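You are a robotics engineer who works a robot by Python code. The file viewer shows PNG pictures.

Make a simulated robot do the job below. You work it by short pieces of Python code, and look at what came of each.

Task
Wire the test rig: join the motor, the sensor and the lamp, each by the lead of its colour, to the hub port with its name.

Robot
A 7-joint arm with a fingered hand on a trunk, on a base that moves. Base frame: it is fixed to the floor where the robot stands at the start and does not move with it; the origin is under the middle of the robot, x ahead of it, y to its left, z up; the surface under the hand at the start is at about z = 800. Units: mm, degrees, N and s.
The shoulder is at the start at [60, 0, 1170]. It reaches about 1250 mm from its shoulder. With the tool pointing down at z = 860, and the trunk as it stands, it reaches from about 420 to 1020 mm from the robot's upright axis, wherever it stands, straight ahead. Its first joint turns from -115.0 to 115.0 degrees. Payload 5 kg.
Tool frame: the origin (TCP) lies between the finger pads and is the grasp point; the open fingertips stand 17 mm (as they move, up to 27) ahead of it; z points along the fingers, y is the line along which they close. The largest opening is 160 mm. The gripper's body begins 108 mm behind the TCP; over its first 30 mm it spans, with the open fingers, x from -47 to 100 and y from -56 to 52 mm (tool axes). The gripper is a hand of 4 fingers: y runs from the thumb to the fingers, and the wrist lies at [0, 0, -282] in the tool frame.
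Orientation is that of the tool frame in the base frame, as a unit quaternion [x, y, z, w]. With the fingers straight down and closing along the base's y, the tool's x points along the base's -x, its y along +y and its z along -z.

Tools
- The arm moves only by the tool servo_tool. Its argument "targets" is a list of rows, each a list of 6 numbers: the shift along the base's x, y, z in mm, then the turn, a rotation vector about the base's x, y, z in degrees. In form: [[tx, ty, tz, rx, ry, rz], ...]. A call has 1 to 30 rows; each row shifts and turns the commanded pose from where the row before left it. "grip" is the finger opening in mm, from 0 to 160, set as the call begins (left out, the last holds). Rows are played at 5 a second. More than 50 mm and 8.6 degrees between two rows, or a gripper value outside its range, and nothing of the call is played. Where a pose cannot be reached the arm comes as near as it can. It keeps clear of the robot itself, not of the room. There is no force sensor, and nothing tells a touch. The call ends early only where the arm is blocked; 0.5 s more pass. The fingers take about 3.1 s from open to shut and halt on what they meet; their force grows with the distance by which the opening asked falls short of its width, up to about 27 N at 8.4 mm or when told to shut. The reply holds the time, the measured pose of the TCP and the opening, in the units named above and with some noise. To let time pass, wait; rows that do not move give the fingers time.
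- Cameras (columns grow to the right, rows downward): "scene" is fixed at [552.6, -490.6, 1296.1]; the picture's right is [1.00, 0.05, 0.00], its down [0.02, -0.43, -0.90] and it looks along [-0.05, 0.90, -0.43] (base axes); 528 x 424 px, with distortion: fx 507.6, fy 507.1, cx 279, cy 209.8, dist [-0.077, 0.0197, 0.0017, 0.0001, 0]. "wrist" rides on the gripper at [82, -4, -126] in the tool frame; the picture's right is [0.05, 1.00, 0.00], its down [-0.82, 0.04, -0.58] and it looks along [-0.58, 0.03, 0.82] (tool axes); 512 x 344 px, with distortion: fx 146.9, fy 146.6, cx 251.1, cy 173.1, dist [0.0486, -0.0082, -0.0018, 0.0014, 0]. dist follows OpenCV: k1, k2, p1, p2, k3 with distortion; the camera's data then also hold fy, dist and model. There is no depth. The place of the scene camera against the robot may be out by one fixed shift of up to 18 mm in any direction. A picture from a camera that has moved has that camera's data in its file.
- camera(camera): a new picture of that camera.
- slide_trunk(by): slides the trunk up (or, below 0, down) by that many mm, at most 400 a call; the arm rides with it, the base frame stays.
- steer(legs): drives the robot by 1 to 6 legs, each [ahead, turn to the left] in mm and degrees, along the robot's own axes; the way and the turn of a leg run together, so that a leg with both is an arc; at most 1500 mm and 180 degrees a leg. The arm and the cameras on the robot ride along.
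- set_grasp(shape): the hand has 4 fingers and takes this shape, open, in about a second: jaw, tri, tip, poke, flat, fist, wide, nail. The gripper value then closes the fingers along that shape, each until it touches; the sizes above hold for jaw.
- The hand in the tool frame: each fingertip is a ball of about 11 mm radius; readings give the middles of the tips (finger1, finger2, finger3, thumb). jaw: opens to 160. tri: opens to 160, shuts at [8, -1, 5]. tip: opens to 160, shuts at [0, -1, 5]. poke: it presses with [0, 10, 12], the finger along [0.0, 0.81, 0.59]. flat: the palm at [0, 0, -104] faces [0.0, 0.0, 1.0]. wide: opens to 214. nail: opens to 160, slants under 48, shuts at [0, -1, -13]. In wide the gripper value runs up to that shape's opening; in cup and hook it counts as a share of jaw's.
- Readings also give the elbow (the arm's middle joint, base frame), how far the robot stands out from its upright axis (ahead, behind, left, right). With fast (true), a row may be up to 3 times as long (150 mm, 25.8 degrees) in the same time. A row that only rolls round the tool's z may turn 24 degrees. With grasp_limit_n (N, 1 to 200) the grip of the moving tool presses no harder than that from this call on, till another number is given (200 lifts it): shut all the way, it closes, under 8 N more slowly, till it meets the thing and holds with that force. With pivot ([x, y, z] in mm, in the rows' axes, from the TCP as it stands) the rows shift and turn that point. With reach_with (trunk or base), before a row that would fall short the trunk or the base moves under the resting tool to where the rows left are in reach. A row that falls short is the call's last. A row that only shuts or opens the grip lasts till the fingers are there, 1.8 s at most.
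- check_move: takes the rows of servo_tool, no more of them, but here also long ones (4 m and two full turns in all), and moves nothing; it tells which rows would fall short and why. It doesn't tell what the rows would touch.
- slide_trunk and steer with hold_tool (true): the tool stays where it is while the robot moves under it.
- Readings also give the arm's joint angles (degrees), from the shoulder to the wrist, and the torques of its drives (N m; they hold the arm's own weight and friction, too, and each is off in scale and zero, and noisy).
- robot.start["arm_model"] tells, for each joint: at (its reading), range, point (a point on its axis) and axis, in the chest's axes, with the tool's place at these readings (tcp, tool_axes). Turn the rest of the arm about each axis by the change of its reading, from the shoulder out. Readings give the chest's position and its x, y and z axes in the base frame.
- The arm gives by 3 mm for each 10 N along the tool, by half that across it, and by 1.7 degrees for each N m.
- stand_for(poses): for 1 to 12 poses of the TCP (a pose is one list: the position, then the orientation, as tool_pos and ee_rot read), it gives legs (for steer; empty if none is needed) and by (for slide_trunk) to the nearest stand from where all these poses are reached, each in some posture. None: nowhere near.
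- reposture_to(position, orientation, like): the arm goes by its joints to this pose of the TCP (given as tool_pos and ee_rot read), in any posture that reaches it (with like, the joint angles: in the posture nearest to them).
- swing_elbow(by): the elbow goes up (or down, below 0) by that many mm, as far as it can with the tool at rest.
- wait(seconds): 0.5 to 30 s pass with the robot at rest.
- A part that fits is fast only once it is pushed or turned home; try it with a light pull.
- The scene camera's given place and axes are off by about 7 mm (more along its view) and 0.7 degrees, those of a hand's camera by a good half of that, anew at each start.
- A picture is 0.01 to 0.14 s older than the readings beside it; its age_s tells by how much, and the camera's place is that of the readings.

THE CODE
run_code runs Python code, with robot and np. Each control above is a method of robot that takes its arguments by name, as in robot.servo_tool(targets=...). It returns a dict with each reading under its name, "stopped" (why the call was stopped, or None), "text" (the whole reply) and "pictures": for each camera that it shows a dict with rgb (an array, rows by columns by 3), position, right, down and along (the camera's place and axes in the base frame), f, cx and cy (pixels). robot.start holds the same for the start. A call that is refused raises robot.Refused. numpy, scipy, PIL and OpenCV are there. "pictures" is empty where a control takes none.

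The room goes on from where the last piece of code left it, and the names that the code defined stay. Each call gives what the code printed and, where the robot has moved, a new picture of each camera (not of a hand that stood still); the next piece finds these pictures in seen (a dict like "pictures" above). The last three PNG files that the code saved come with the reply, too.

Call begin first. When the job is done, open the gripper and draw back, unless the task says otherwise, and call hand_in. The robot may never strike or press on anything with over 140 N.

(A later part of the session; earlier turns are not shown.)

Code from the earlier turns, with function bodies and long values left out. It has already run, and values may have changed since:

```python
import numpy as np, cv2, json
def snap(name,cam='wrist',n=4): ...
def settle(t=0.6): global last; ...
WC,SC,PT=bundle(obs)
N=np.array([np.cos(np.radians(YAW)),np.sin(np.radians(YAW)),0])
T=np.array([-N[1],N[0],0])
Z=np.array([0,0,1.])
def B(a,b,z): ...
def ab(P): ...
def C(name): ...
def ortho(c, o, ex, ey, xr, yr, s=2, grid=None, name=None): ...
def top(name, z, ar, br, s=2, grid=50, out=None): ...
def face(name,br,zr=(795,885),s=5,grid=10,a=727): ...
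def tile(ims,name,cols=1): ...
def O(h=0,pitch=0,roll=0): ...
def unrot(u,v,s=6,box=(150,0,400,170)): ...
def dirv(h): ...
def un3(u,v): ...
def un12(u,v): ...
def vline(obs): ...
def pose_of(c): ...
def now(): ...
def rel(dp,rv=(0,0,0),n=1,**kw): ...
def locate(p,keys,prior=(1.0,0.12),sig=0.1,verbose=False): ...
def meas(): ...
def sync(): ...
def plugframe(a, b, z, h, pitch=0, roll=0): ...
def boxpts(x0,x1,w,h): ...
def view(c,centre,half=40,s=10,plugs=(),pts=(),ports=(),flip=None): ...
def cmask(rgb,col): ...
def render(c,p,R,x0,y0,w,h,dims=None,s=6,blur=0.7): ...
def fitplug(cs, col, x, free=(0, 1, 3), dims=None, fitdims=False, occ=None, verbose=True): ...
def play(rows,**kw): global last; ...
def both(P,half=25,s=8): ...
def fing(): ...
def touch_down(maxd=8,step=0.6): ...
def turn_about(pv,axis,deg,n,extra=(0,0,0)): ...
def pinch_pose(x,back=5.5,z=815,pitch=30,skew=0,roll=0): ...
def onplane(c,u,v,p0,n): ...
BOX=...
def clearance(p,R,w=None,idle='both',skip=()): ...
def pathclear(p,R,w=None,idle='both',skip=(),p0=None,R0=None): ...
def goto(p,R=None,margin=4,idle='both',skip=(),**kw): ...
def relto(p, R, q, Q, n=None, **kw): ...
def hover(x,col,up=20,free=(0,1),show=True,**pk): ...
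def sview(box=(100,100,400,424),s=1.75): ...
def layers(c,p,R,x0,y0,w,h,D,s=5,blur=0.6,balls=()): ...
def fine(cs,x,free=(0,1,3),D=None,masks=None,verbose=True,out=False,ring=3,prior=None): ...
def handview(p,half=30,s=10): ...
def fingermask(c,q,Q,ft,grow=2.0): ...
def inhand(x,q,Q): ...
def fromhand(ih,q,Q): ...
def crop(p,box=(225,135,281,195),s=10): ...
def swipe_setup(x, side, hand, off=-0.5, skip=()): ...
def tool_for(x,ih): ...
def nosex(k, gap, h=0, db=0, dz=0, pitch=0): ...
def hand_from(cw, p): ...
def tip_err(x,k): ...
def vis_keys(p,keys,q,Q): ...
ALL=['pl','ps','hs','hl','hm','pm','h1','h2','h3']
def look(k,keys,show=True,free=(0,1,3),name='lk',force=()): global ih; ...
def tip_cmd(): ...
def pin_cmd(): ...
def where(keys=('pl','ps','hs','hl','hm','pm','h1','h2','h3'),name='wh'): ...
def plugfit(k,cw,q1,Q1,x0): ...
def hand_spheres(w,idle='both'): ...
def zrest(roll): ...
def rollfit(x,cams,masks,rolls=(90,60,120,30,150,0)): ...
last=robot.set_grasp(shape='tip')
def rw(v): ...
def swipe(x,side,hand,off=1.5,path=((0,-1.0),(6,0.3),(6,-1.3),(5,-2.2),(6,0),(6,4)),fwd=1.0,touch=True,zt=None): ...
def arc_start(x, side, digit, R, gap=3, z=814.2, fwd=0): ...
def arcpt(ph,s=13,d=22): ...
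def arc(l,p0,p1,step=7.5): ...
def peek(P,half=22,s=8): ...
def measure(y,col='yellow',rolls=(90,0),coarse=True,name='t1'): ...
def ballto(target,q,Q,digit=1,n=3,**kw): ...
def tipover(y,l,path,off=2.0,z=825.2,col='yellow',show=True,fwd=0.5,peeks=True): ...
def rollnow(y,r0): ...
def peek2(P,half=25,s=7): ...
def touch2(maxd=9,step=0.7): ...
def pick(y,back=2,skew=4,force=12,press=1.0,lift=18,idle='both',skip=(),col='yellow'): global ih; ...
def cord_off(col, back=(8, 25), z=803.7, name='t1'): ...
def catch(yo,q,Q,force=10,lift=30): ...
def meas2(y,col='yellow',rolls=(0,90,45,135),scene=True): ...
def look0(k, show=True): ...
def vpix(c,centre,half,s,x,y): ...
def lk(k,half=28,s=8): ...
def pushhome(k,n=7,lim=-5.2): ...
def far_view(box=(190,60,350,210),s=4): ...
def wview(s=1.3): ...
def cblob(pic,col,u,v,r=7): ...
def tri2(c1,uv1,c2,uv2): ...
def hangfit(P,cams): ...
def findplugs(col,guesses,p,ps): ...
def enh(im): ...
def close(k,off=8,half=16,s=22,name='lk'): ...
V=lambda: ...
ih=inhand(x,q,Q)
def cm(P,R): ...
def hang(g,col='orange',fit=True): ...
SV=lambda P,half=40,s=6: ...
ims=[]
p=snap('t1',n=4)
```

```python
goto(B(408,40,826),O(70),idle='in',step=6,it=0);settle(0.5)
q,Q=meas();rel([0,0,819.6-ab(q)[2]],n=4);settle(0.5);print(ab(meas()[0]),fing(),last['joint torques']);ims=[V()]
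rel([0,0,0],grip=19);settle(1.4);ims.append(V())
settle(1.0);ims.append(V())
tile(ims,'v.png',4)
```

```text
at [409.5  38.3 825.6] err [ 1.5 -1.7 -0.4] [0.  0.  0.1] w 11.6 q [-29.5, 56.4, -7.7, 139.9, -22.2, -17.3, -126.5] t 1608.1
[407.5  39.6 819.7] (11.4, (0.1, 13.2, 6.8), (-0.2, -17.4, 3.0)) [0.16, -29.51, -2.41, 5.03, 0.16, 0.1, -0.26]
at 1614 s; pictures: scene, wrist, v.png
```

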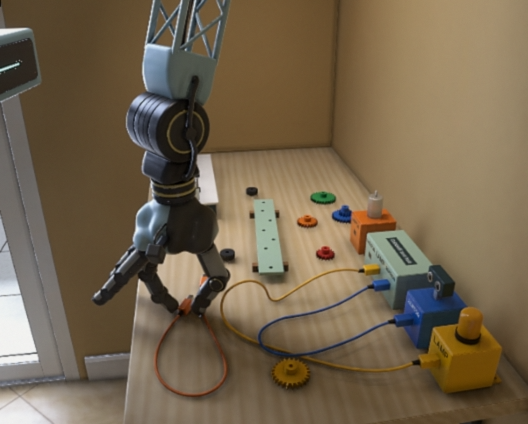

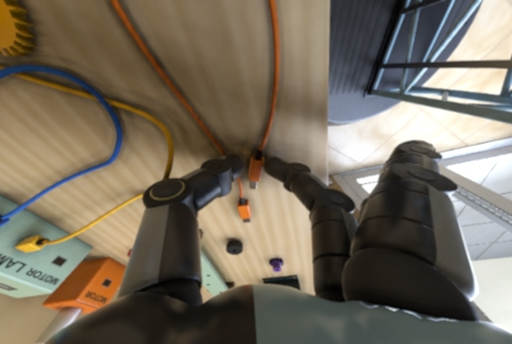

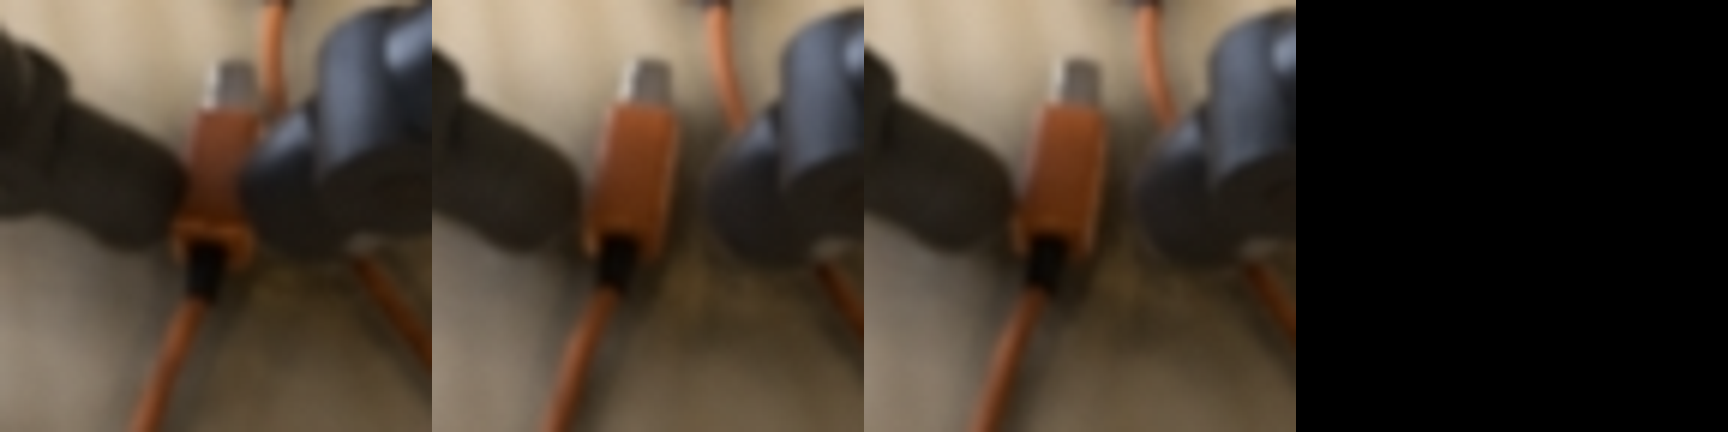

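```python
rel([0,0,2]);rel([0,0,0],grip=30);settle(1.4);ims=[V()]
rel(-8*N,n=3);settle(1.0);ims.append(V())
tile(ims,'v.png',4)
```

```text
at 1619 s; pictures: scene, wrist, v.png
```

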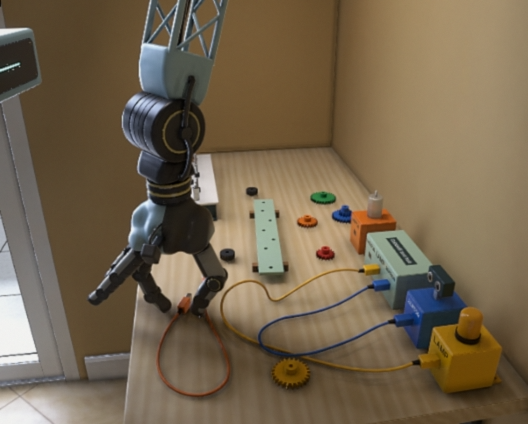

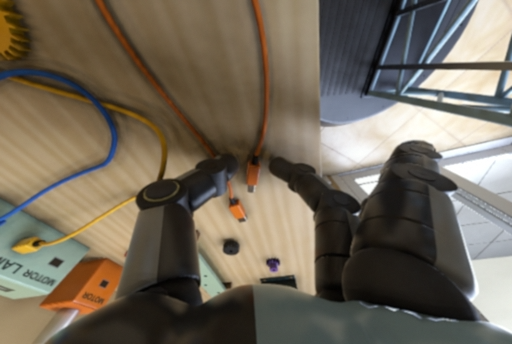

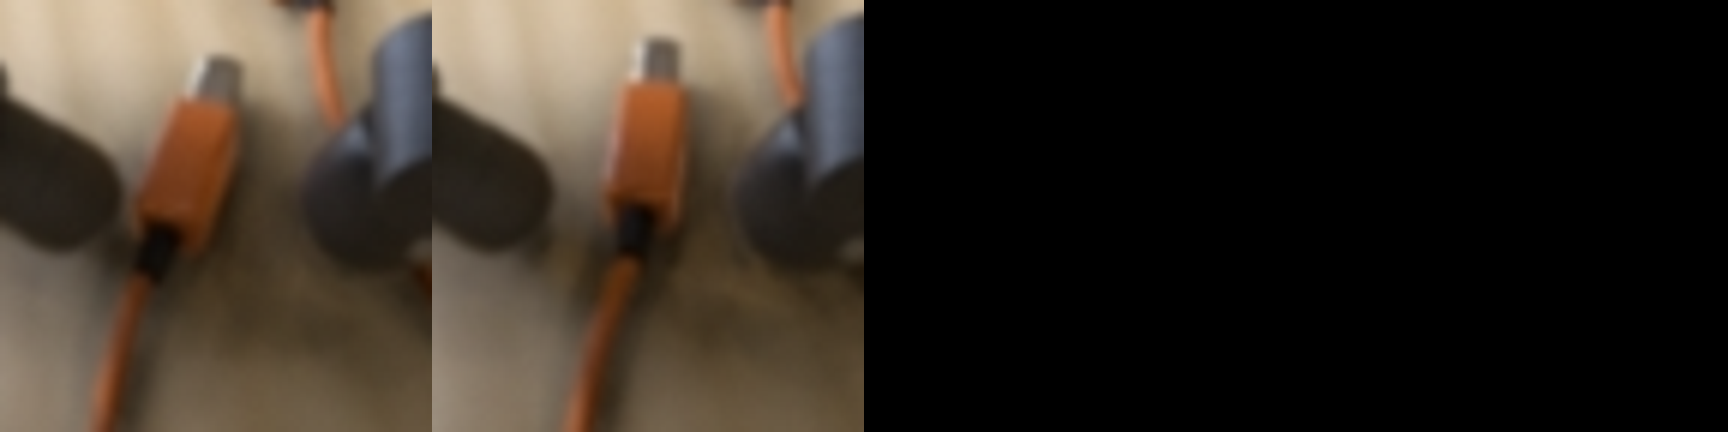

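```python
rel(5*N+2*Z,n=2);rel(28*Z,n=4);settle(0.5)
goto(B(438,105,850),O(92),idle='out');settle(0.6)
p=snap('t1',n=5);c=C(p);q,Q=pose_of(p);m=fingermask(c,q,Q,last['fingertips'])
top('t1',807,(360,540),(-10,170),s=4,grid=25).save('v.png')
```

```text
at [439.2 106.2 849.7] err [ 1.2  1.2 -0.3] [ 0.1 -0.  -0. ] w 28.2 q [-36.4, 51.9, -6.0, 136.2, -31.0, -9.4, -131.7] t 1624.3
at 1625 s; pictures: scene, wrist, v.png
```

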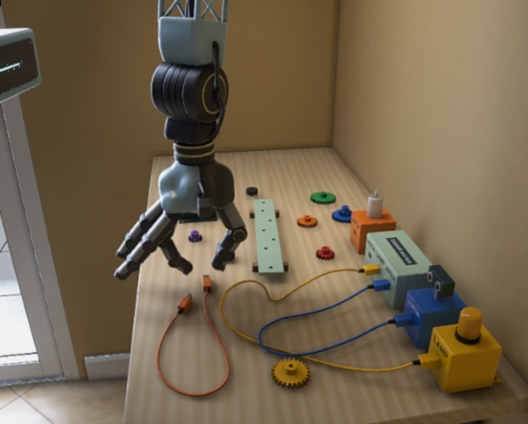

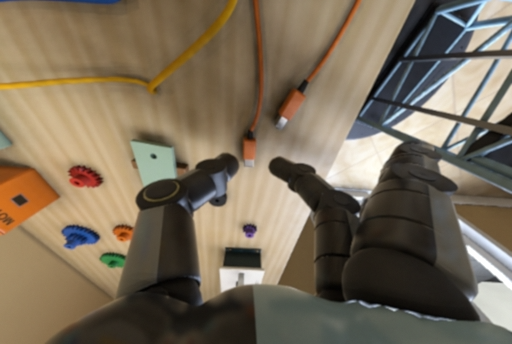

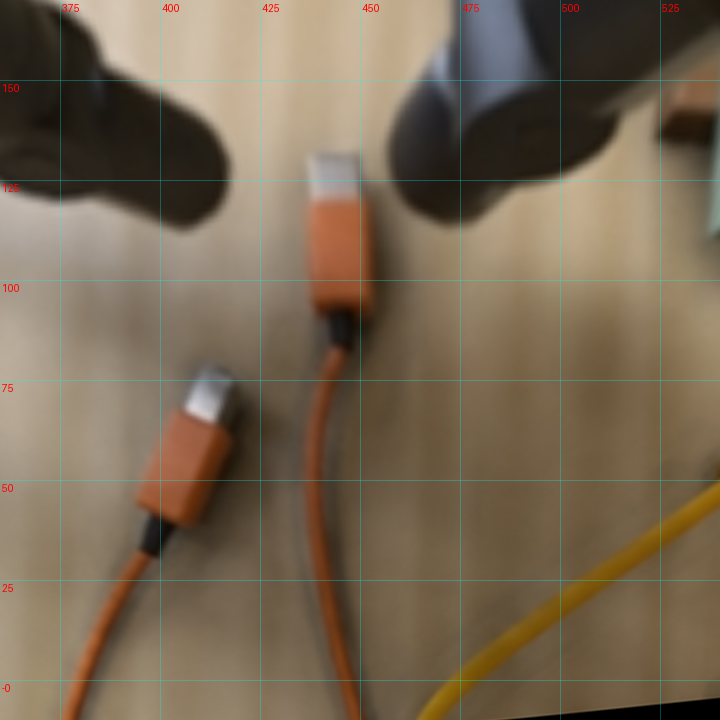

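```python
y=fine([c],np.array([444.5,105,807.3,93,0,0]),masks=[m])
def pick2(y,back=5.5,skew=2,force=8,lift=26,idle='both',margin=1.5):
    global ih
    P,R=pinch_pose(y,back=back,z=814,pitch=0,skew=skew)
    print([k_ for k_ in clearance(P-2*Z,R,idle=idle) if k_[1]!='table'][:3])
    goto(P+18*Z,R,it=0,idle='out',margin=margin);settle(0.5)
    p=snap('t1',n=3);c=C(p);q,Q=pose_of(p);y2=fine([c],y,free=(0,1),masks=[fingermask(c,q,Q,last['fingertips'])])
    P,R=pinch_pose(y2,back=back,z=814,pitch=0,skew=skew);P=P+R.apply([0,1.0,0])
    relto(P+3.5*Z,R,q,Q);settle(0.5)
    p=snap('t2',n=3);c=C(p);q,Q=pose_of(p);y3=fine([c],y2,free=(0,1),masks=[fingermask(c,q,Q,last['fingertips'])])
    e=inhand(y3,q,Q)[0];print('inhand before',e)
    d=Q.apply([e[0]+back,e[1]+1.5,0]);d[2]=0
    if np.linalg.norm(d)>1.2: rel(d)
    touch2();z=ab(meas()[0])[2]
    rel([0,0,-min(3,max(1.5,z-816.9))],n=2);settle(0.5);print(ab(meas()[0]),fing(),last['joint torques'])
    rel([0,0,0],grip=0,grasp_limit_n=force);settle(1.4);print(fing())
    rel([0,0,4],n=2);rel([0,0,lift-4],n=3);settle(0.5);print(fing())
    p=snap('g1',n=5);c=C(p);q,Q=pose_of(p)
    x=y3.copy();x[2]=q[2]-11.5;x[3]+=skew/2;x=fine([c],x,masks=[fingermask(c,q,Q,last['fingertips'])]);ih=inhand(x,q,Q)
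    print('inhand',ih[0],'skew %.1f'%((Q*O(0).inv()).as_rotvec(degrees=True)[2]-x[3]))
    tile([view(c,B(*x[:3]),half=25,s=10,plugs=[plugframe(*x)]),enh(view(c,B(*x[:3]),half=25,s=10)),view(C(snap('tmps','scene',3)),B(*x[:3]),half=25,s=10,plugs=[plugframe(*x)])],'v.png',3)
    return x
x=pick2(y,back=5.5,skew=2)
```

```text
fine [444.1 104.8 807.3  95.5   0.    0.   25.   15.   12.   12.5  12.    8.    9.5] cost/px 0.50
[(21.5, 'board0', 'thumb'), (57.9, 'bk1', 'thumb'), (88.4, 'board', 'thumb')]
at [444.2  99.2 835.8] err [ 0.1 -0.1 -1.2] [-0.  -0.   0.2] w 28.2 q [-35.7, 54.0, -6.6, 134.9, -32.0, -10.2, -137.3] t 1625.6
fine [444.1 104.8 807.3  95.5   0.    0.   25.   15.   12.   12.5  12.    8.    9.5] cost/px 0.48
fine [443.7 104.4 807.3  95.5   0.    0.   25.   15.   12.   12.5  12.    8.    9.5] cost/px 0.55
inhand before [-5.3 -2.9 17. ]
touch after 5.6 [443.9  99.7 818.3] (28.3, (0.0, 26.1, 6.6), (-0.1, -27.2, 3.6))
[443.6  99.2 818.8] (30.0, (-0.4, 24.8, 6.2), (0.0, -27.7, 4.1)) [-0.3, -33.02, -1.75, -0.22, -0.09, 0.23, -0.09]
(12.5, (0.6, 14.7, 6.2), (-0.2, -19.5, 4.2))
(12.0, (0.6, 14.7, 6.2), (-0.2, -19.5, 4.2))
fine [446.9 105.  831.1  91.9   0.    0.   25.   15.   12.   12.5  12.    8.    9.5] cost/px 0.56
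inhand [-5.5 -3.2 11.5] skew 5.2
at 1638 s; pictures: scene, wrist, v.png
```

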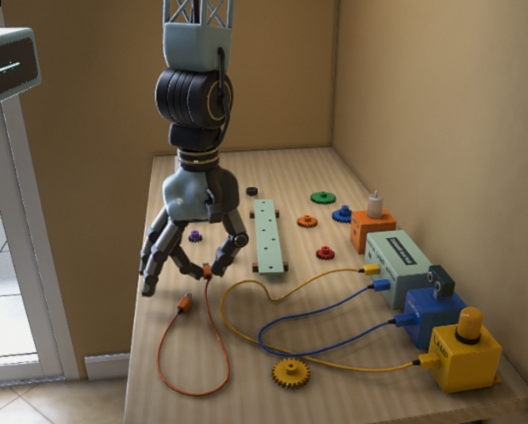

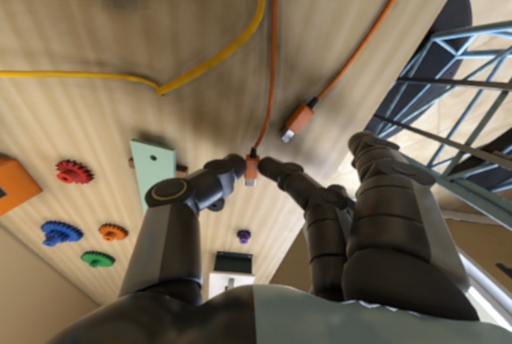

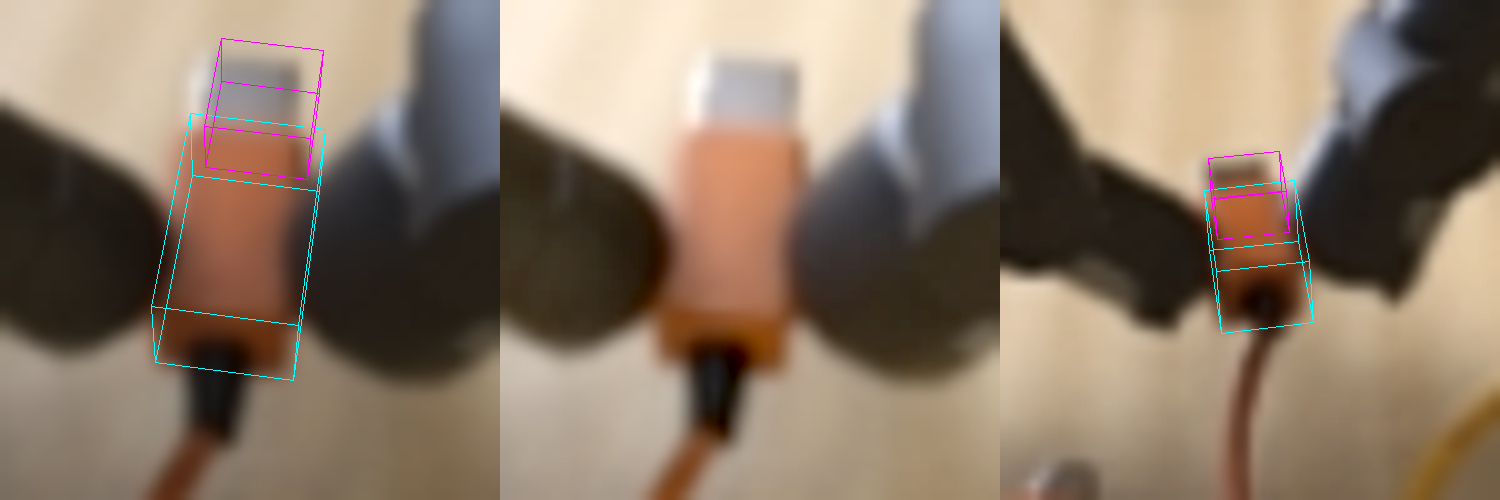

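```python
ims=[]
for P_,h_ in [((480,95,905),70),((560,95,905),40),((630,100,885),15)]:
    goto(B(*P_),O(h_),idle='in',step=12,astep=5,it=0);settle(0.5);ims.append(sview(box=(110,200,380,424),s=2.1));print(fing())
tile(ims,'v.png',3)
```

```text
at [480.2  95.7 905.5] err [0.2 0.7 0.5] [-0.2 -0.   0.2] w 12.0 q [-26.7, 44.3, 0.8, 134.2, -23.4, 1.7, -122.6] t 1639.7
(12.0, (0.6, 14.7, 6.2), (-0.2, -19.5, 4.2))
at [558.2  96.3 905.3] err [-1.8  1.3  0.3] [-0.  0.  0.] w 10.9 q [-23.6, 46.1, 2.0, 123.8, -7.8, 10.2, -110.3] t 1642.1
(10.9, (0.0, 13.8, 6.7), (0.3, -18.9, 3.4))
at [631.7  99.  885.1] err [ 1.7 -1.   0.1] [ 0.2 -0.3  0. ] w 11.0 q [-24.8, 51.0, -0.7, 113.2, 2.2, 15.4, -95.8] t 1644.6
(11.4, (0.5, 13.6, 5.9), (0.3, -18.9, 3.4))
at 1645 s; pictures: scene, wrist, v.png
```

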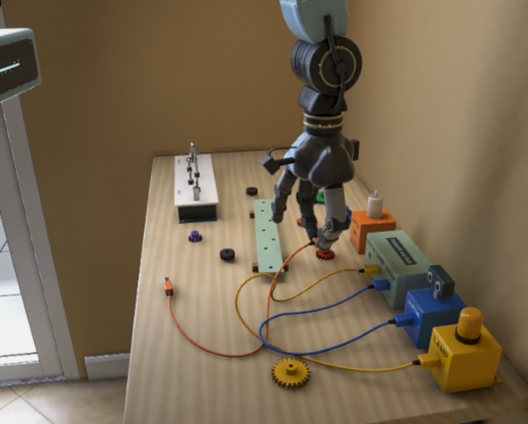

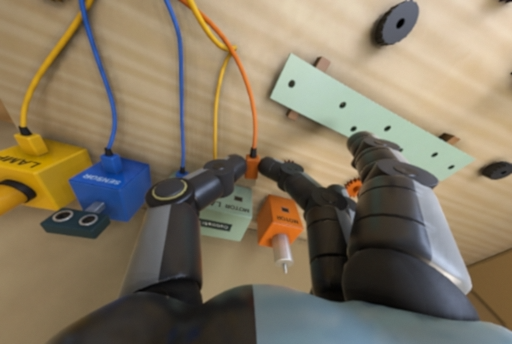

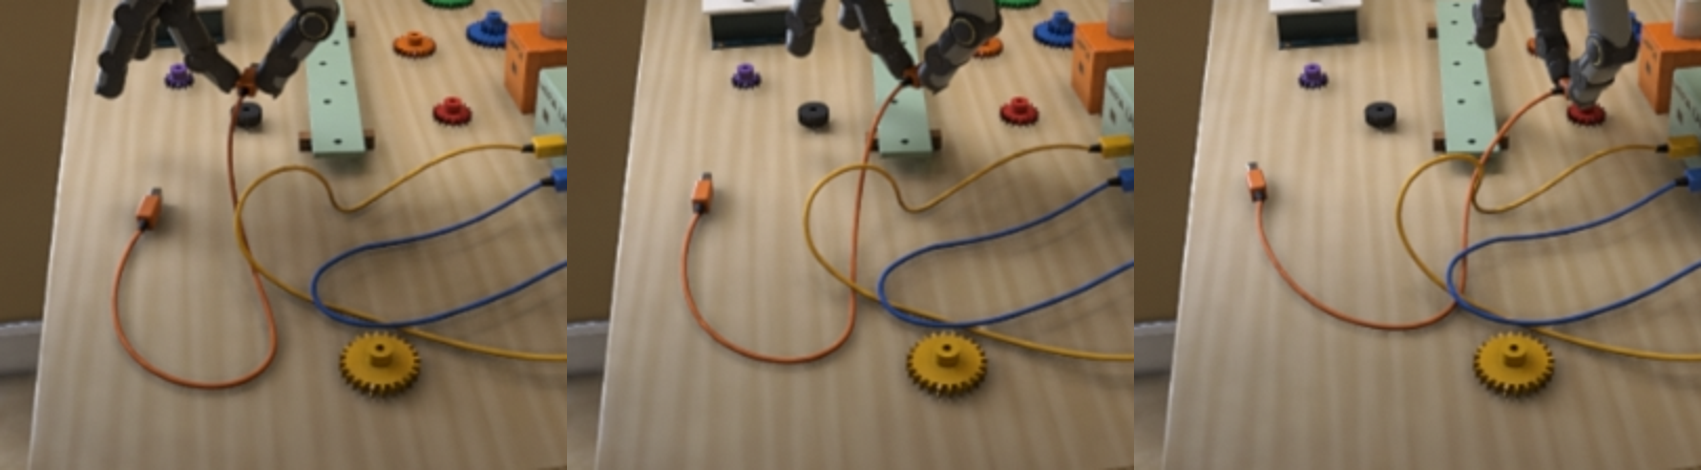

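```python
k='hm'
p=snap('g1',n=6);c=C(p);q,Q=pose_of(p);m=fingermask(c,q,Q,last['fingertips'])
x0=fromhand(ih,q,Q);x0[3]+=3.5;x0[1]+=0.7
x=fine([c],x0,masks=[m]);ih=inhand(x,q,Q);print('inhand',ih[0],'skew %.1f'%((Q*O(0).inv()).as_rotvec(degrees=True)[2]-x[3]))
im0=view(c,B(*x[:3]),half=22,s=11,plugs=[plugframe(*x)]);im1=enh(view(c,B(*x[:3]),half=22,s=11))
for g,h in [(12,7),(0,7),(-3,8),(-7,12)]:
    Pt,Rt=tool_for(nosex(k,g,h),ih);print(g,h,ab(Pt),clearance(Pt,Rt,idle='in')[:3],ab(Pt+Rt.apply(last['fingertips'][2])))
tile([im0,im1],'v.png',3)
```

```text
fine [636.3  99.1 873.5  12.1   0.4   0.2  25.   15.   12.   12.5  12.    8.    9.5] cost/px 0.30
inhand [-4.7 -2.6 11.5] skew 2.9
12 7 [685.1 104.4 846.4] [(1.6, 'p_hl', 'thumb'), (13.9, 'red', 'idleI'), (14.6, 'motor', 'idleI')] [698.  202.1 842.1]
0 7 [697.1 104.4 846.4] [(1.4, 'p_hl', 'thumb'), (2.6, 'motor', 'idleI'), (8.8, 'hub', 'thumb')] [710.  202.1 842.1]
-3 8 [700.1 103.9 846.4] [(1.1, 'p_hl', 'thumb'), (1.2, 'motor', 'idleI'), (5.2, 'hub', 'thumb')] [711.3 201.8 842.1]
-7 12 [704.3 101.8 846.4] [(-1.5, 'hub', 'thumb'), (-0.1, 'p_hl', 'thumb'), (3.3, 'motor', 'idleI')] [708.6 200.2 842.1]
at 1645 s; pictures: v.png
```

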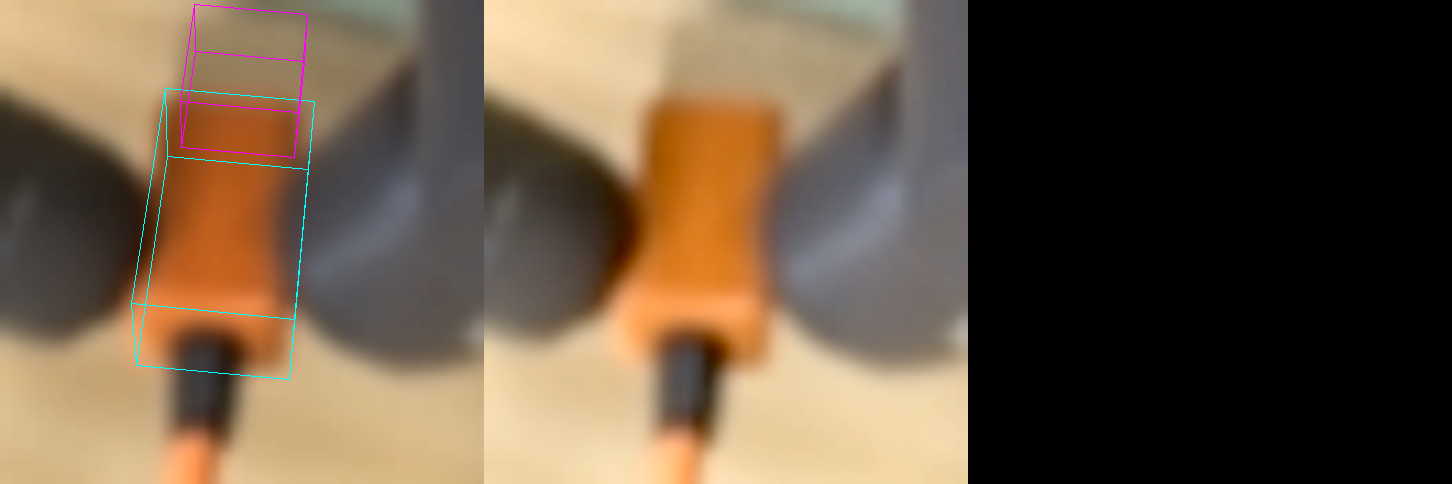

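```python
Pt,Rt=tool_for(nosex(k,12,5.7),ih)
goto(B(665,104,860),Rt,idle='in',step=12);goto(Pt,Rt,idle='in',margin=0.5,step=8);settle(0.6)
xa=look(k,ALL)
```

```text
at [663.7 103.7 860.3] err [-1.3 -0.3  0.3] [-0.3  0.  -0.1] w 11.5 q [-26.6, 55.3, -3.1, 106.7, 6.8, 18.3, -93.1] t 1648.2
at [686.  105.8 847. ] err [0.9 0.7 0.6] [0.  0.2 0.4] w 11.5 q [-25.7, 57.7, -2.5, 102.8, 6.3, 19.8, -93.5] t 1651.2
['ps', 'hm', 'h3'] res 0.01 hand [685.2 105.7 848.1] read [685.7 106.  847. ] h 9.0 idle [699.5 203.2 844. ] 
  rigid tip [-12.    0.9   1.6] h 6.1  fitted tip [-12.3   0.8   1.6] h 6.1 inhand [-4.4 -2.7 11.5] (11.5, (0.5, 13.6, 5.9), (0.3, -18.9, 3.4)) [-0.5, -41.72, -1.16, -6.48, 0.04, -0.01, -0.07]
at 1652 s; pictures: scene, wrist, v.png
```

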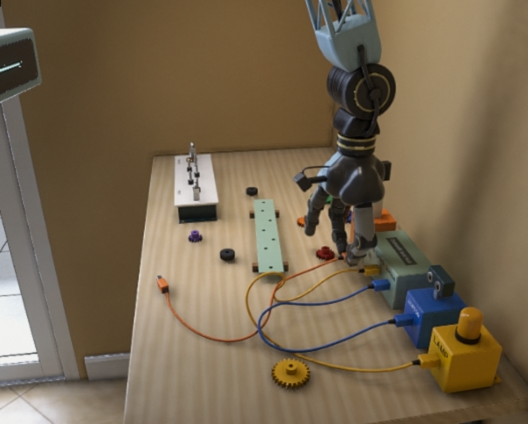

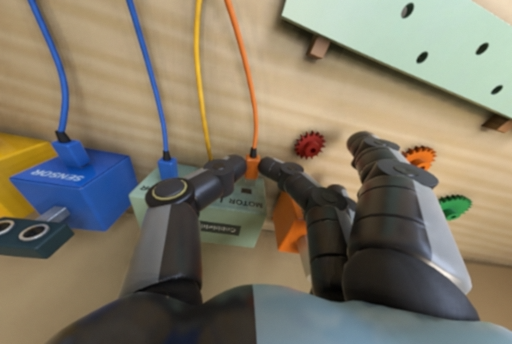

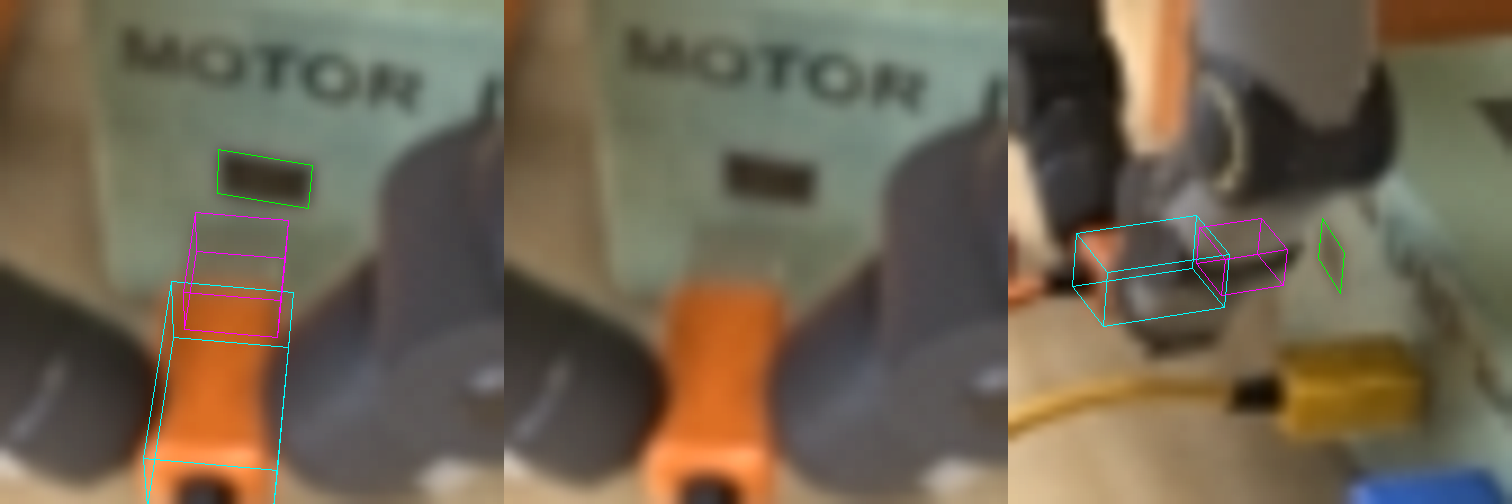

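```python
rel(9.8*N-1.8*T-1.0*Z,n=3);settle(0.6)
xa=look(k,ALL,show=False,force=(k,))
im=close(k)
tile([im,enh(view(C('lk'),PT[k]-8*N,half=16,s=22,plugs=[plugframe(*xa)],ports=[k]))],'v.png',2)
```

```text
['ps', 'hs', 'h3', 'hm'] res 0.01 hand [696.2 104.3 846. ] read [698.  103.8 847.2] h 9.0 idle [710.7 201.8 841.7] 
  rigid tip [-0.9 -0.6 -0.5] h 6.1  fitted tip [-1.1 -1.1 -0.5] h 5.4 inhand [-4.4 -2.8 11.5] (11.5, (0.5, 13.6, 5.9), (0.3, -18.9, 3.4)) [-0.45, -42.24, 0.29, -6.56, 0.21, -0.02, -0.12]
read [698.  103.8 847.2] (11.5, (0.5, 13.6, 5.9), (0.3, -18.9, 3.4)) [-0.45, -42.24, 0.29, -6.56, 0.21, -0.02, -0.12]
at 1653 s; pictures: scene, wrist, v.png
```

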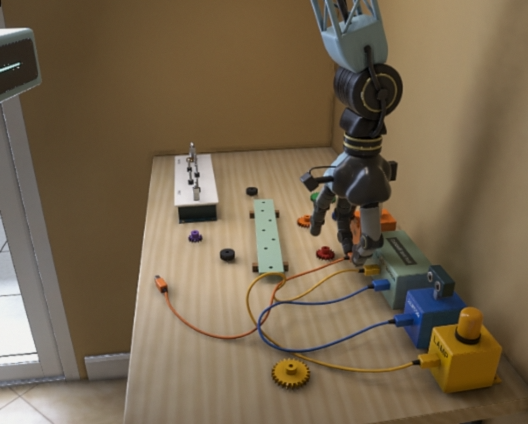

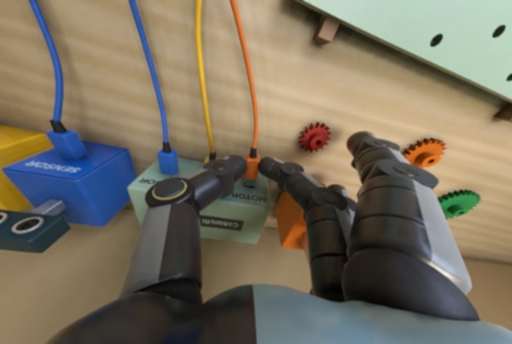

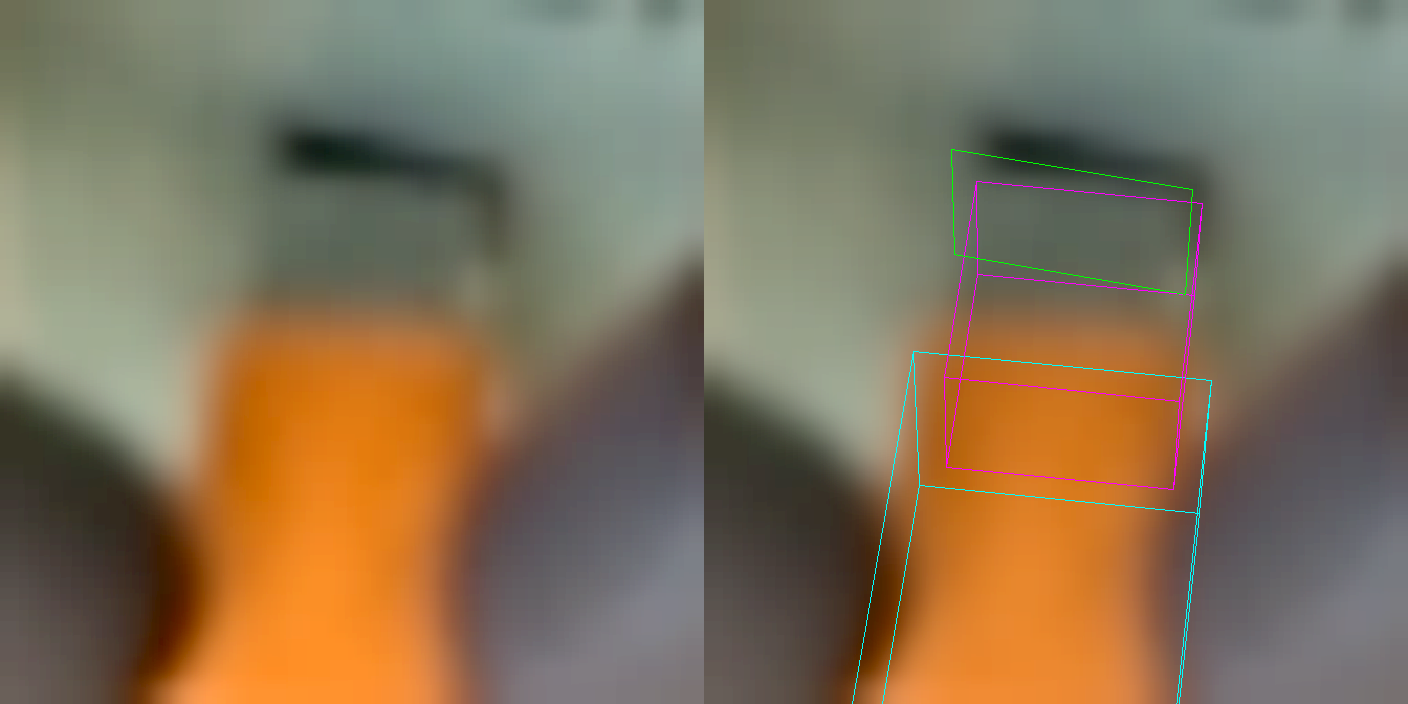

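```python
ims=[]
rel(-0.6*T)
for i in range(2):
    rel(2*N,n=2);settle(0.5);ims.append(close(k,half=22,s=12))
    q,Q=meas();print('idle',ab(q+Q.apply(last['fingertips'][2])))
    if last['joint torques'][5]<-1.3: break
tile(ims,'v.png',3)
```

```text
read [695.8 104.  846.9] (11.5, (0.5, 13.6, 5.9), (0.3, -18.9, 3.4)) [-0.18, -42.21, -1.45, -6.69, 0.17, 0.0, -0.24]
idle [710.8 201.6 843.1]
read [700.1 104.4 845.9] (11.5, (0.5, 13.6, 5.9), (0.3, -18.9, 3.4)) [-0.12, -43.52, -2.05, -7.13, 0.06, -0.36, -0.13]
idle [714.3 201.3 842.3]
at 1656 s; pictures: scene, wrist, v.png
```

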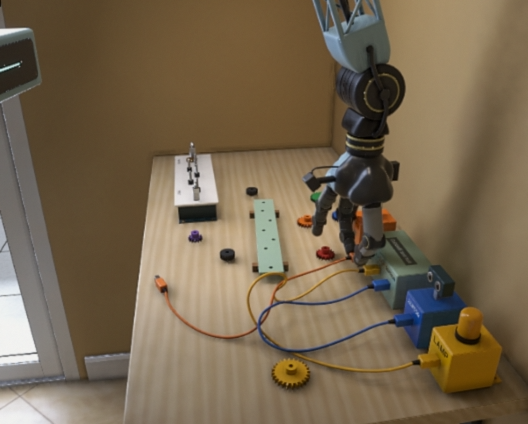

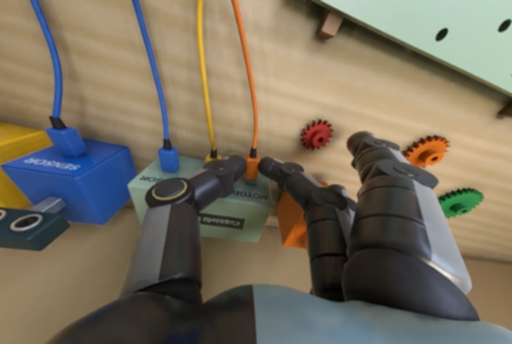

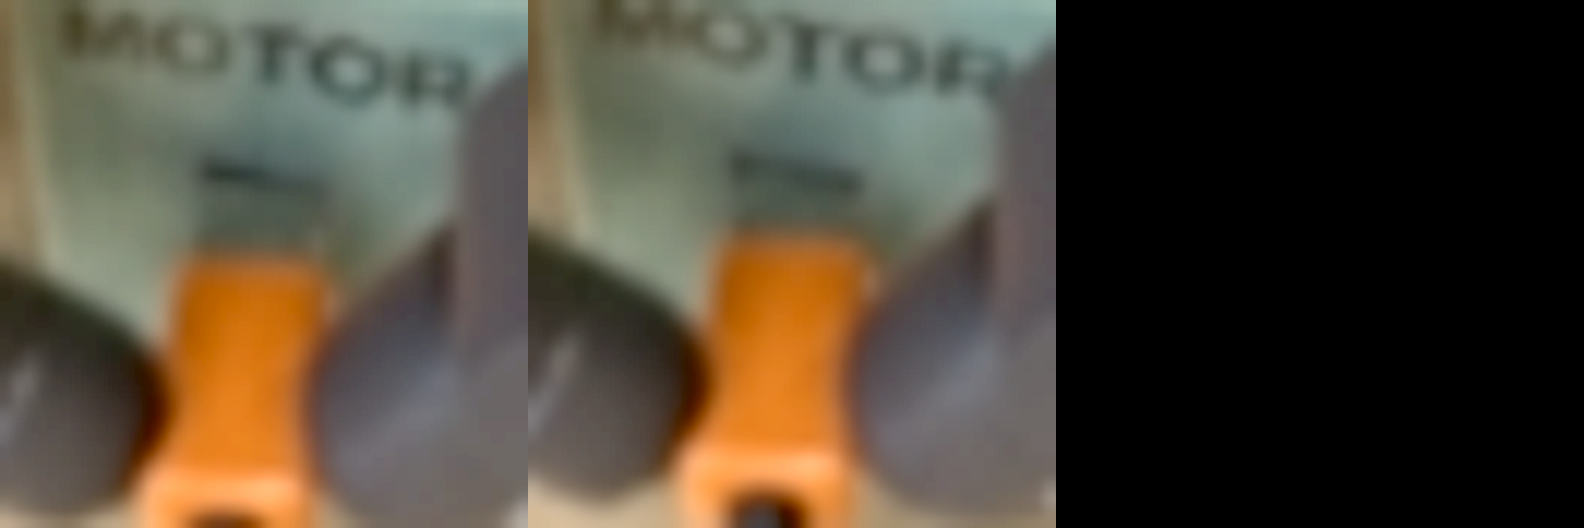

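```python
ims=[]
for i in range(3):
    turn_about(pin_cmd(),Z,1.2,2,extra=2.2*N+0.5*T);settle(0.5);ims.append(close(k,half=22,s=12))
    q,Q=meas();print('idle',ab(q+Q.apply(last['fingertips'][2])),clearance(q,Q,idle='in')[:3])
    if last['joint torques'][5]<-2.0: break
tile(ims,'v.png',3)
```

```text
read [701.4 102.6 846.8] (11.5, (0.5, 13.6, 5.9), (0.3, -18.9, 3.4)) [0.11, -42.89, -1.13, -8.0, 0.07, -0.77, 0.03]
idle [713.8 200.9 842.4] [(-1.4, 'motor', 'idleI'), (0.7, 'p_hl', 'thumb'), (4.5, 'hub', 'thumb')]
read [703.8 103.6 846. ] (11.7, (0.5, 13.6, 5.9), (0.7, -20.7, 4.4)) [-0.38, -43.77, 0.15, -8.11, 0.11, -1.15, -0.1]
idle [714.6 201.7 842. ] [(-2.3, 'motor', 'idleI'), (0.8, 'p_hl', 'thumb'), (1.7, 'hub', 'thumb')]
read [705.2 103.5 848.1] (12.0, (0.5, 13.6, 5.9), (0.7, -20.7, 4.4)) [0.04, -45.07, 1.09, -9.75, 0.15, -1.37, -0.08]
idle [713.8 201.8 843. ] [(-1.6, 'motor', 'idleI'), (0.2, 'hub', 'thumb'), (1.7, 'p_hl', 'thumb')]
at 1660 s; pictures: scene, wrist, v.png
```

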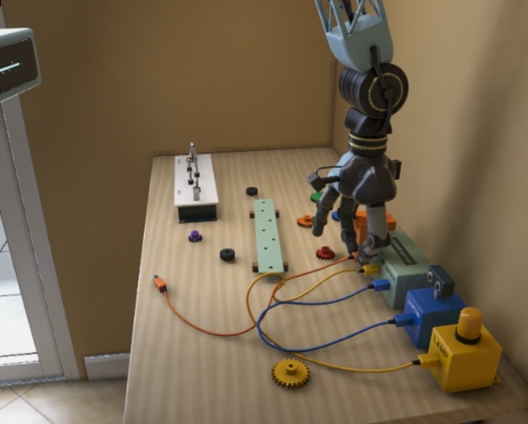

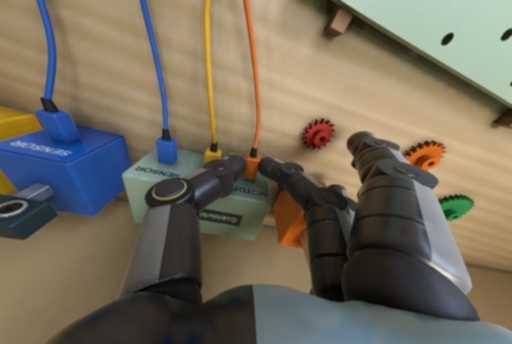

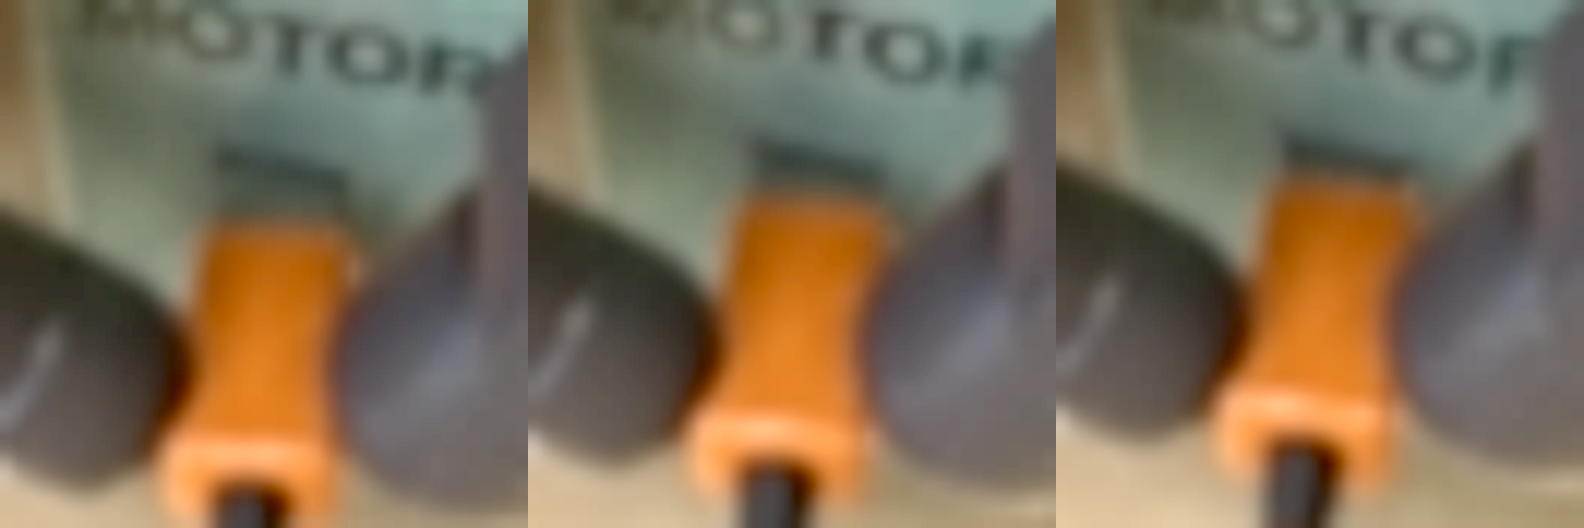

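```python
rel(-2*N-0.3*T,n=2);settle(0.5);print(last['joint torques'])
rel([0,0,0],grip=19);settle(1.2)
im0=lk(k,half=30,s=8)
BOX['p_hl']=(702,727,53,69,841.2);BOX['b_hl']=(692,702,57,65,838.5)
R=O(9);P=B(682.5,ab(PT[k])[1]-3,834.6)-R.apply([0,-1.8,5.2])
goto(B(ab(P)[0],ab(P)[1],847),R,idle='in',margin=0);settle(0.6)
im1=lk(k,half=30,s=8)
for roll in (0,-4,-8):
  for h in (7,9):
    R=O(h,0,roll)
    for a_ in (682.5,692):
        P=B(a_,ab(PT[k])[1]-2,834.9)-R.apply([0,-1.8,5.2]);print(roll,h,a_,clearance(P,R,w=0,idle='in')[:3])
tile([im0,im1],'v.png',3)
```

```text
[-1.12, -42.87, -0.37, -7.8, -0.04, -0.8, -0.34]
read [704.8 104.1 846.3] (19.0, (-0.5, 20.3, 5.9), (-0.3, -21.7, 4.5)) [0.82, -42.24, -0.77, -6.17, 0.01, 0.02, -0.17]
at [682.4 104.6 848.3] err [0.2 0.2 1.3] [-0.3  0.1 -0.1] w 19.0 q [-25.7, 57.5, -2.4, 103.3, 5.5, 19.6, -92.6] t 1666.2
read [681.8 105.4 847.7] (19.0, (-0.5, 20.3, 5.9), (-0.3, -21.7, 4.5)) [0.18, -41.66, -1.71, -5.6, -0.01, 0.16, 0.01]
0 7 682.5 [(9.0, 'b_hl', 'thumb'), (10.1, 'p_hl', 'thumb'), (10.1, 'red', 'idleI')]
0 7 692 [(2.5, 'motor', 'idleI'), (4.6, 'p_hl', 'thumb'), (5.8, 'red', 'idleI')]
0 9 682.5 [(8.9, 'b_hl', 'thumb'), (9.6, 'p_hl', 'thumb'), (11.2, 'red', 'idleI')]
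0 9 692 [(4.4, 'p_hl', 'thumb'), (5.5, 'motor', 'idleI'), (6.2, 'red', 'idleI')]
-4 7 682.5 [(6.5, 'red', 'idleI'), (10.7, 'b_hl', 'thumb'), (11.5, 'p_hl', 'thumb')]
-4 7 692 [(1.0, 'red', 'idleI'), (2.6, 'motor', 'idleI'), (6.3, 'p_hl', 'thumb')]
-4 9 682.5 [(7.8, 'red', 'idleI'), (10.5, 'b_hl', 'thumb'), (11.1, 'p_hl', 'thumb')]
-4 9 692 [(1.6, 'red', 'idleI'), (5.7, 'motor', 'idleI'), (6.1, 'p_hl', 'thumb')]
-8 7 682.5 [(4.6, 'red', 'idleI'), (9.6, 'table', 'idleI'), (11.6, 'motor', 'idleI')]
-8 7 692 [(-1.6, 'red', 'idleI'), (2.2, 'motor', 'idleI'), (8.0, 'p_hl', 'thumb')]
-8 9 682.5 [(6.1, 'red', 'idleI'), (9.6, 'table', 'idleI'), (12.3, 'b_hl', 'thumb')]
-8 9 692 [(-0.9, 'red', 'idleI'), (5.2, 'motor', 'idleI'), (7.8, 'p_hl', 'thumb')]
at 1667 s; pictures: scene, wrist, v.png
```

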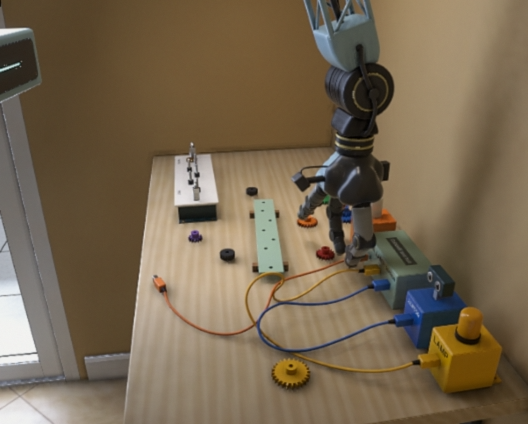

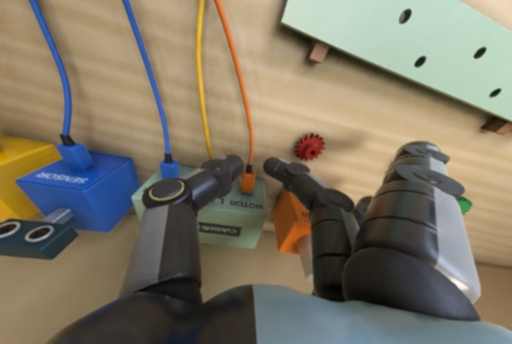

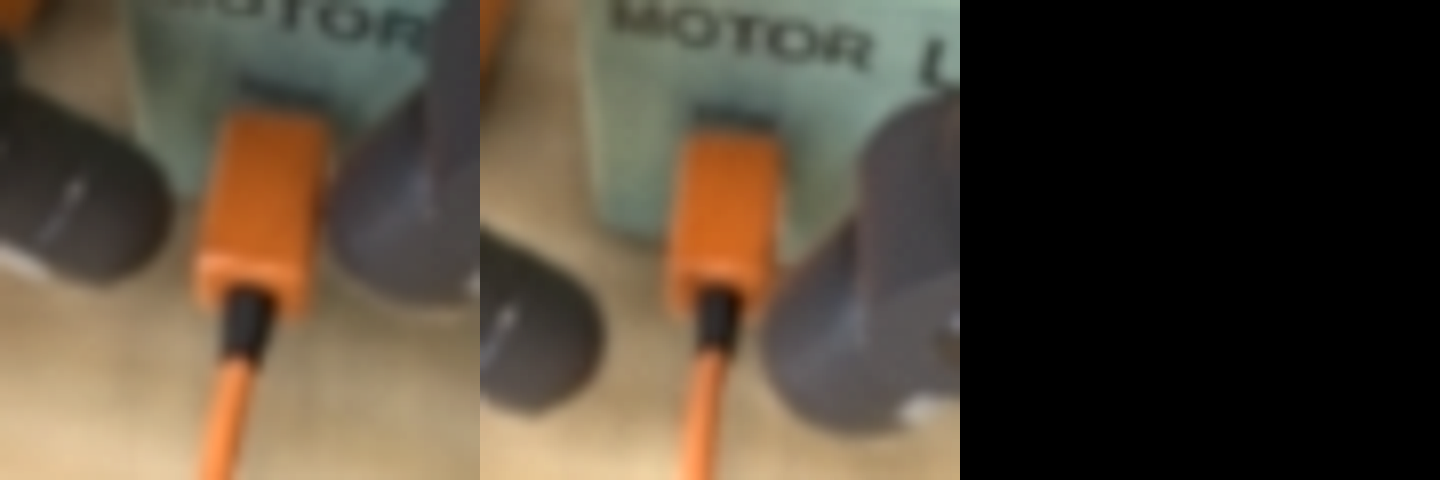

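```python
rel(-2.4*T+0.6*N,n=2);rel(-7.2*Z,n=3);settle(0.5)
im0=lk(k,half=30,s=8)
rel([0,0,0],grip=0,grasp_limit_n=12);settle(1.4)
im1=lk(k,half=30,s=8)
tile([im0,im1],'v.png',3)
```

```text
read [684.1 104.6 840.1] (19.0, (-0.5, 20.3, 5.9), (-0.3, -21.7, 4.5)) [-0.24, -41.34, -1.35, -6.39, -0.07, 0.11, -0.27]
read [683.9 104.5 840.1] (0.4, (-0.3, 10.9, 5.6), (0.4, -13.8, 3.5)) [-1.48, -42.86, -0.09, -6.42, -0.04, -0.06, -0.21]
at 1672 s; pictures: scene, wrist, v.png
```

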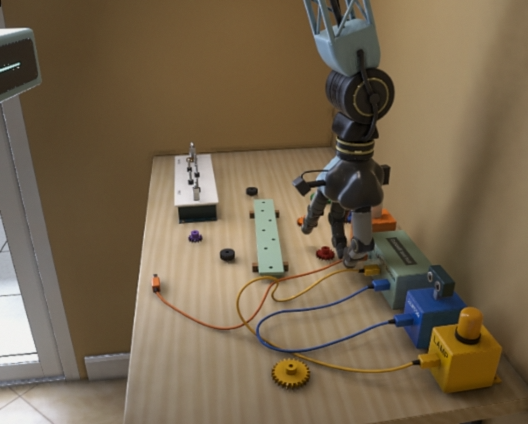

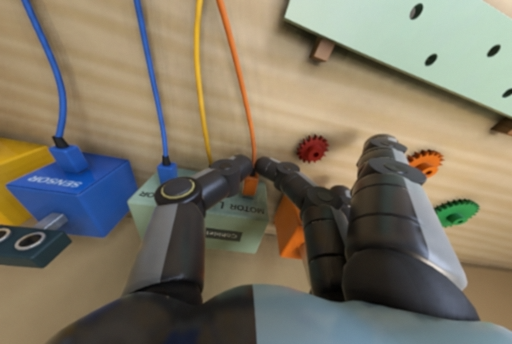

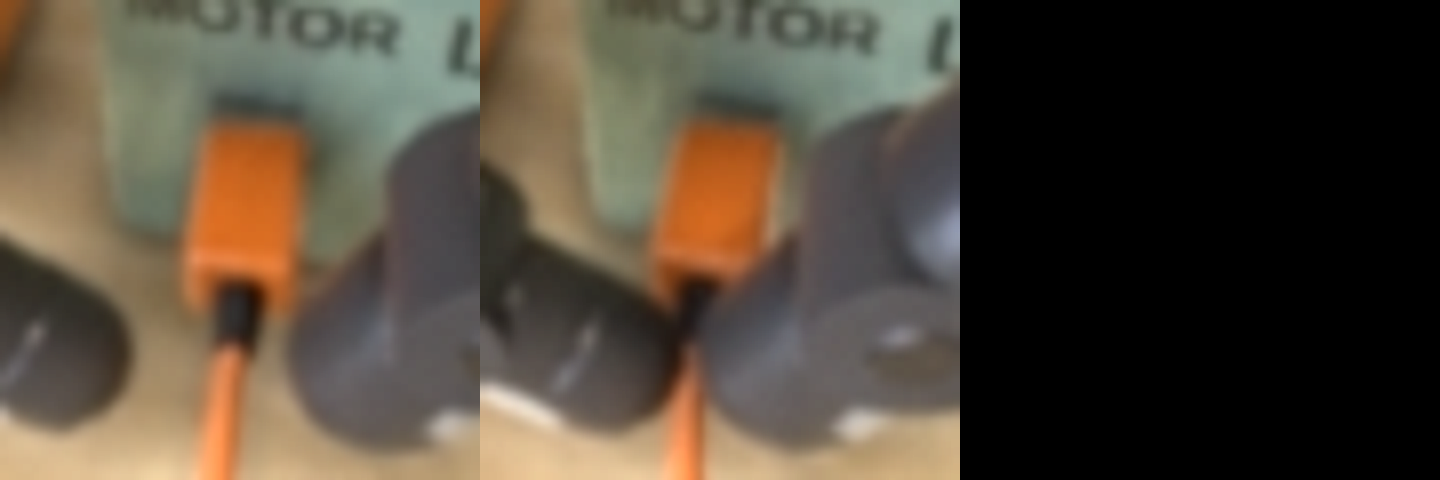

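```python
rel(-0.5*T)
pushhome(k,n=7,lim=-4.8)
q,Q=meas();print('idle',ab(q+Q.apply(last['fingertips'][2])))
```

```text
read [685.8 102.6 840. ] (0.2, (0.0, 11.6, 6.7), (0.5, -12.9, 3.8)) [0.34, -43.16, -1.63, -9.29, -0.09, -1.32, -0.45]
read [685.5 102.6 839.2] (0.2, (0.0, 11.6, 6.7), (0.5, -12.9, 3.8)) [-0.15, -45.33, -0.84, -10.77, -0.01, -1.94, -0.29]
read [687.3 102.5 839.9] (0.2, (0.0, 11.6, 6.7), (0.5, -12.9, 3.8)) [0.0, -46.13, -1.63, -12.14, -0.09, -2.58, -0.32]
read [687.2 101.5 838.3] (0.2, (0.0, 11.6, 6.7), (0.5, -12.9, 3.8)) [0.91, -46.23, -1.68, -14.08, 0.2, -3.26, -0.31]
read [688.1 101.7 838.2] (0.2, (0.0, 11.6, 6.7), (0.5, -12.9, 3.8)) [1.12, -49.11, -2.14, -17.73, 0.08, -4.49, -0.21]
read [688.7 102.2 838.7] (0.2, (0.0, 11.6, 6.7), (0.5, -12.9, 3.8)) [1.65, -49.72, -4.0, -19.35, -0.23, -5.29, 0.05]
idle [704.5 201.  833.7]
at 1680 s; pictures: scene, wrist, v.png
```

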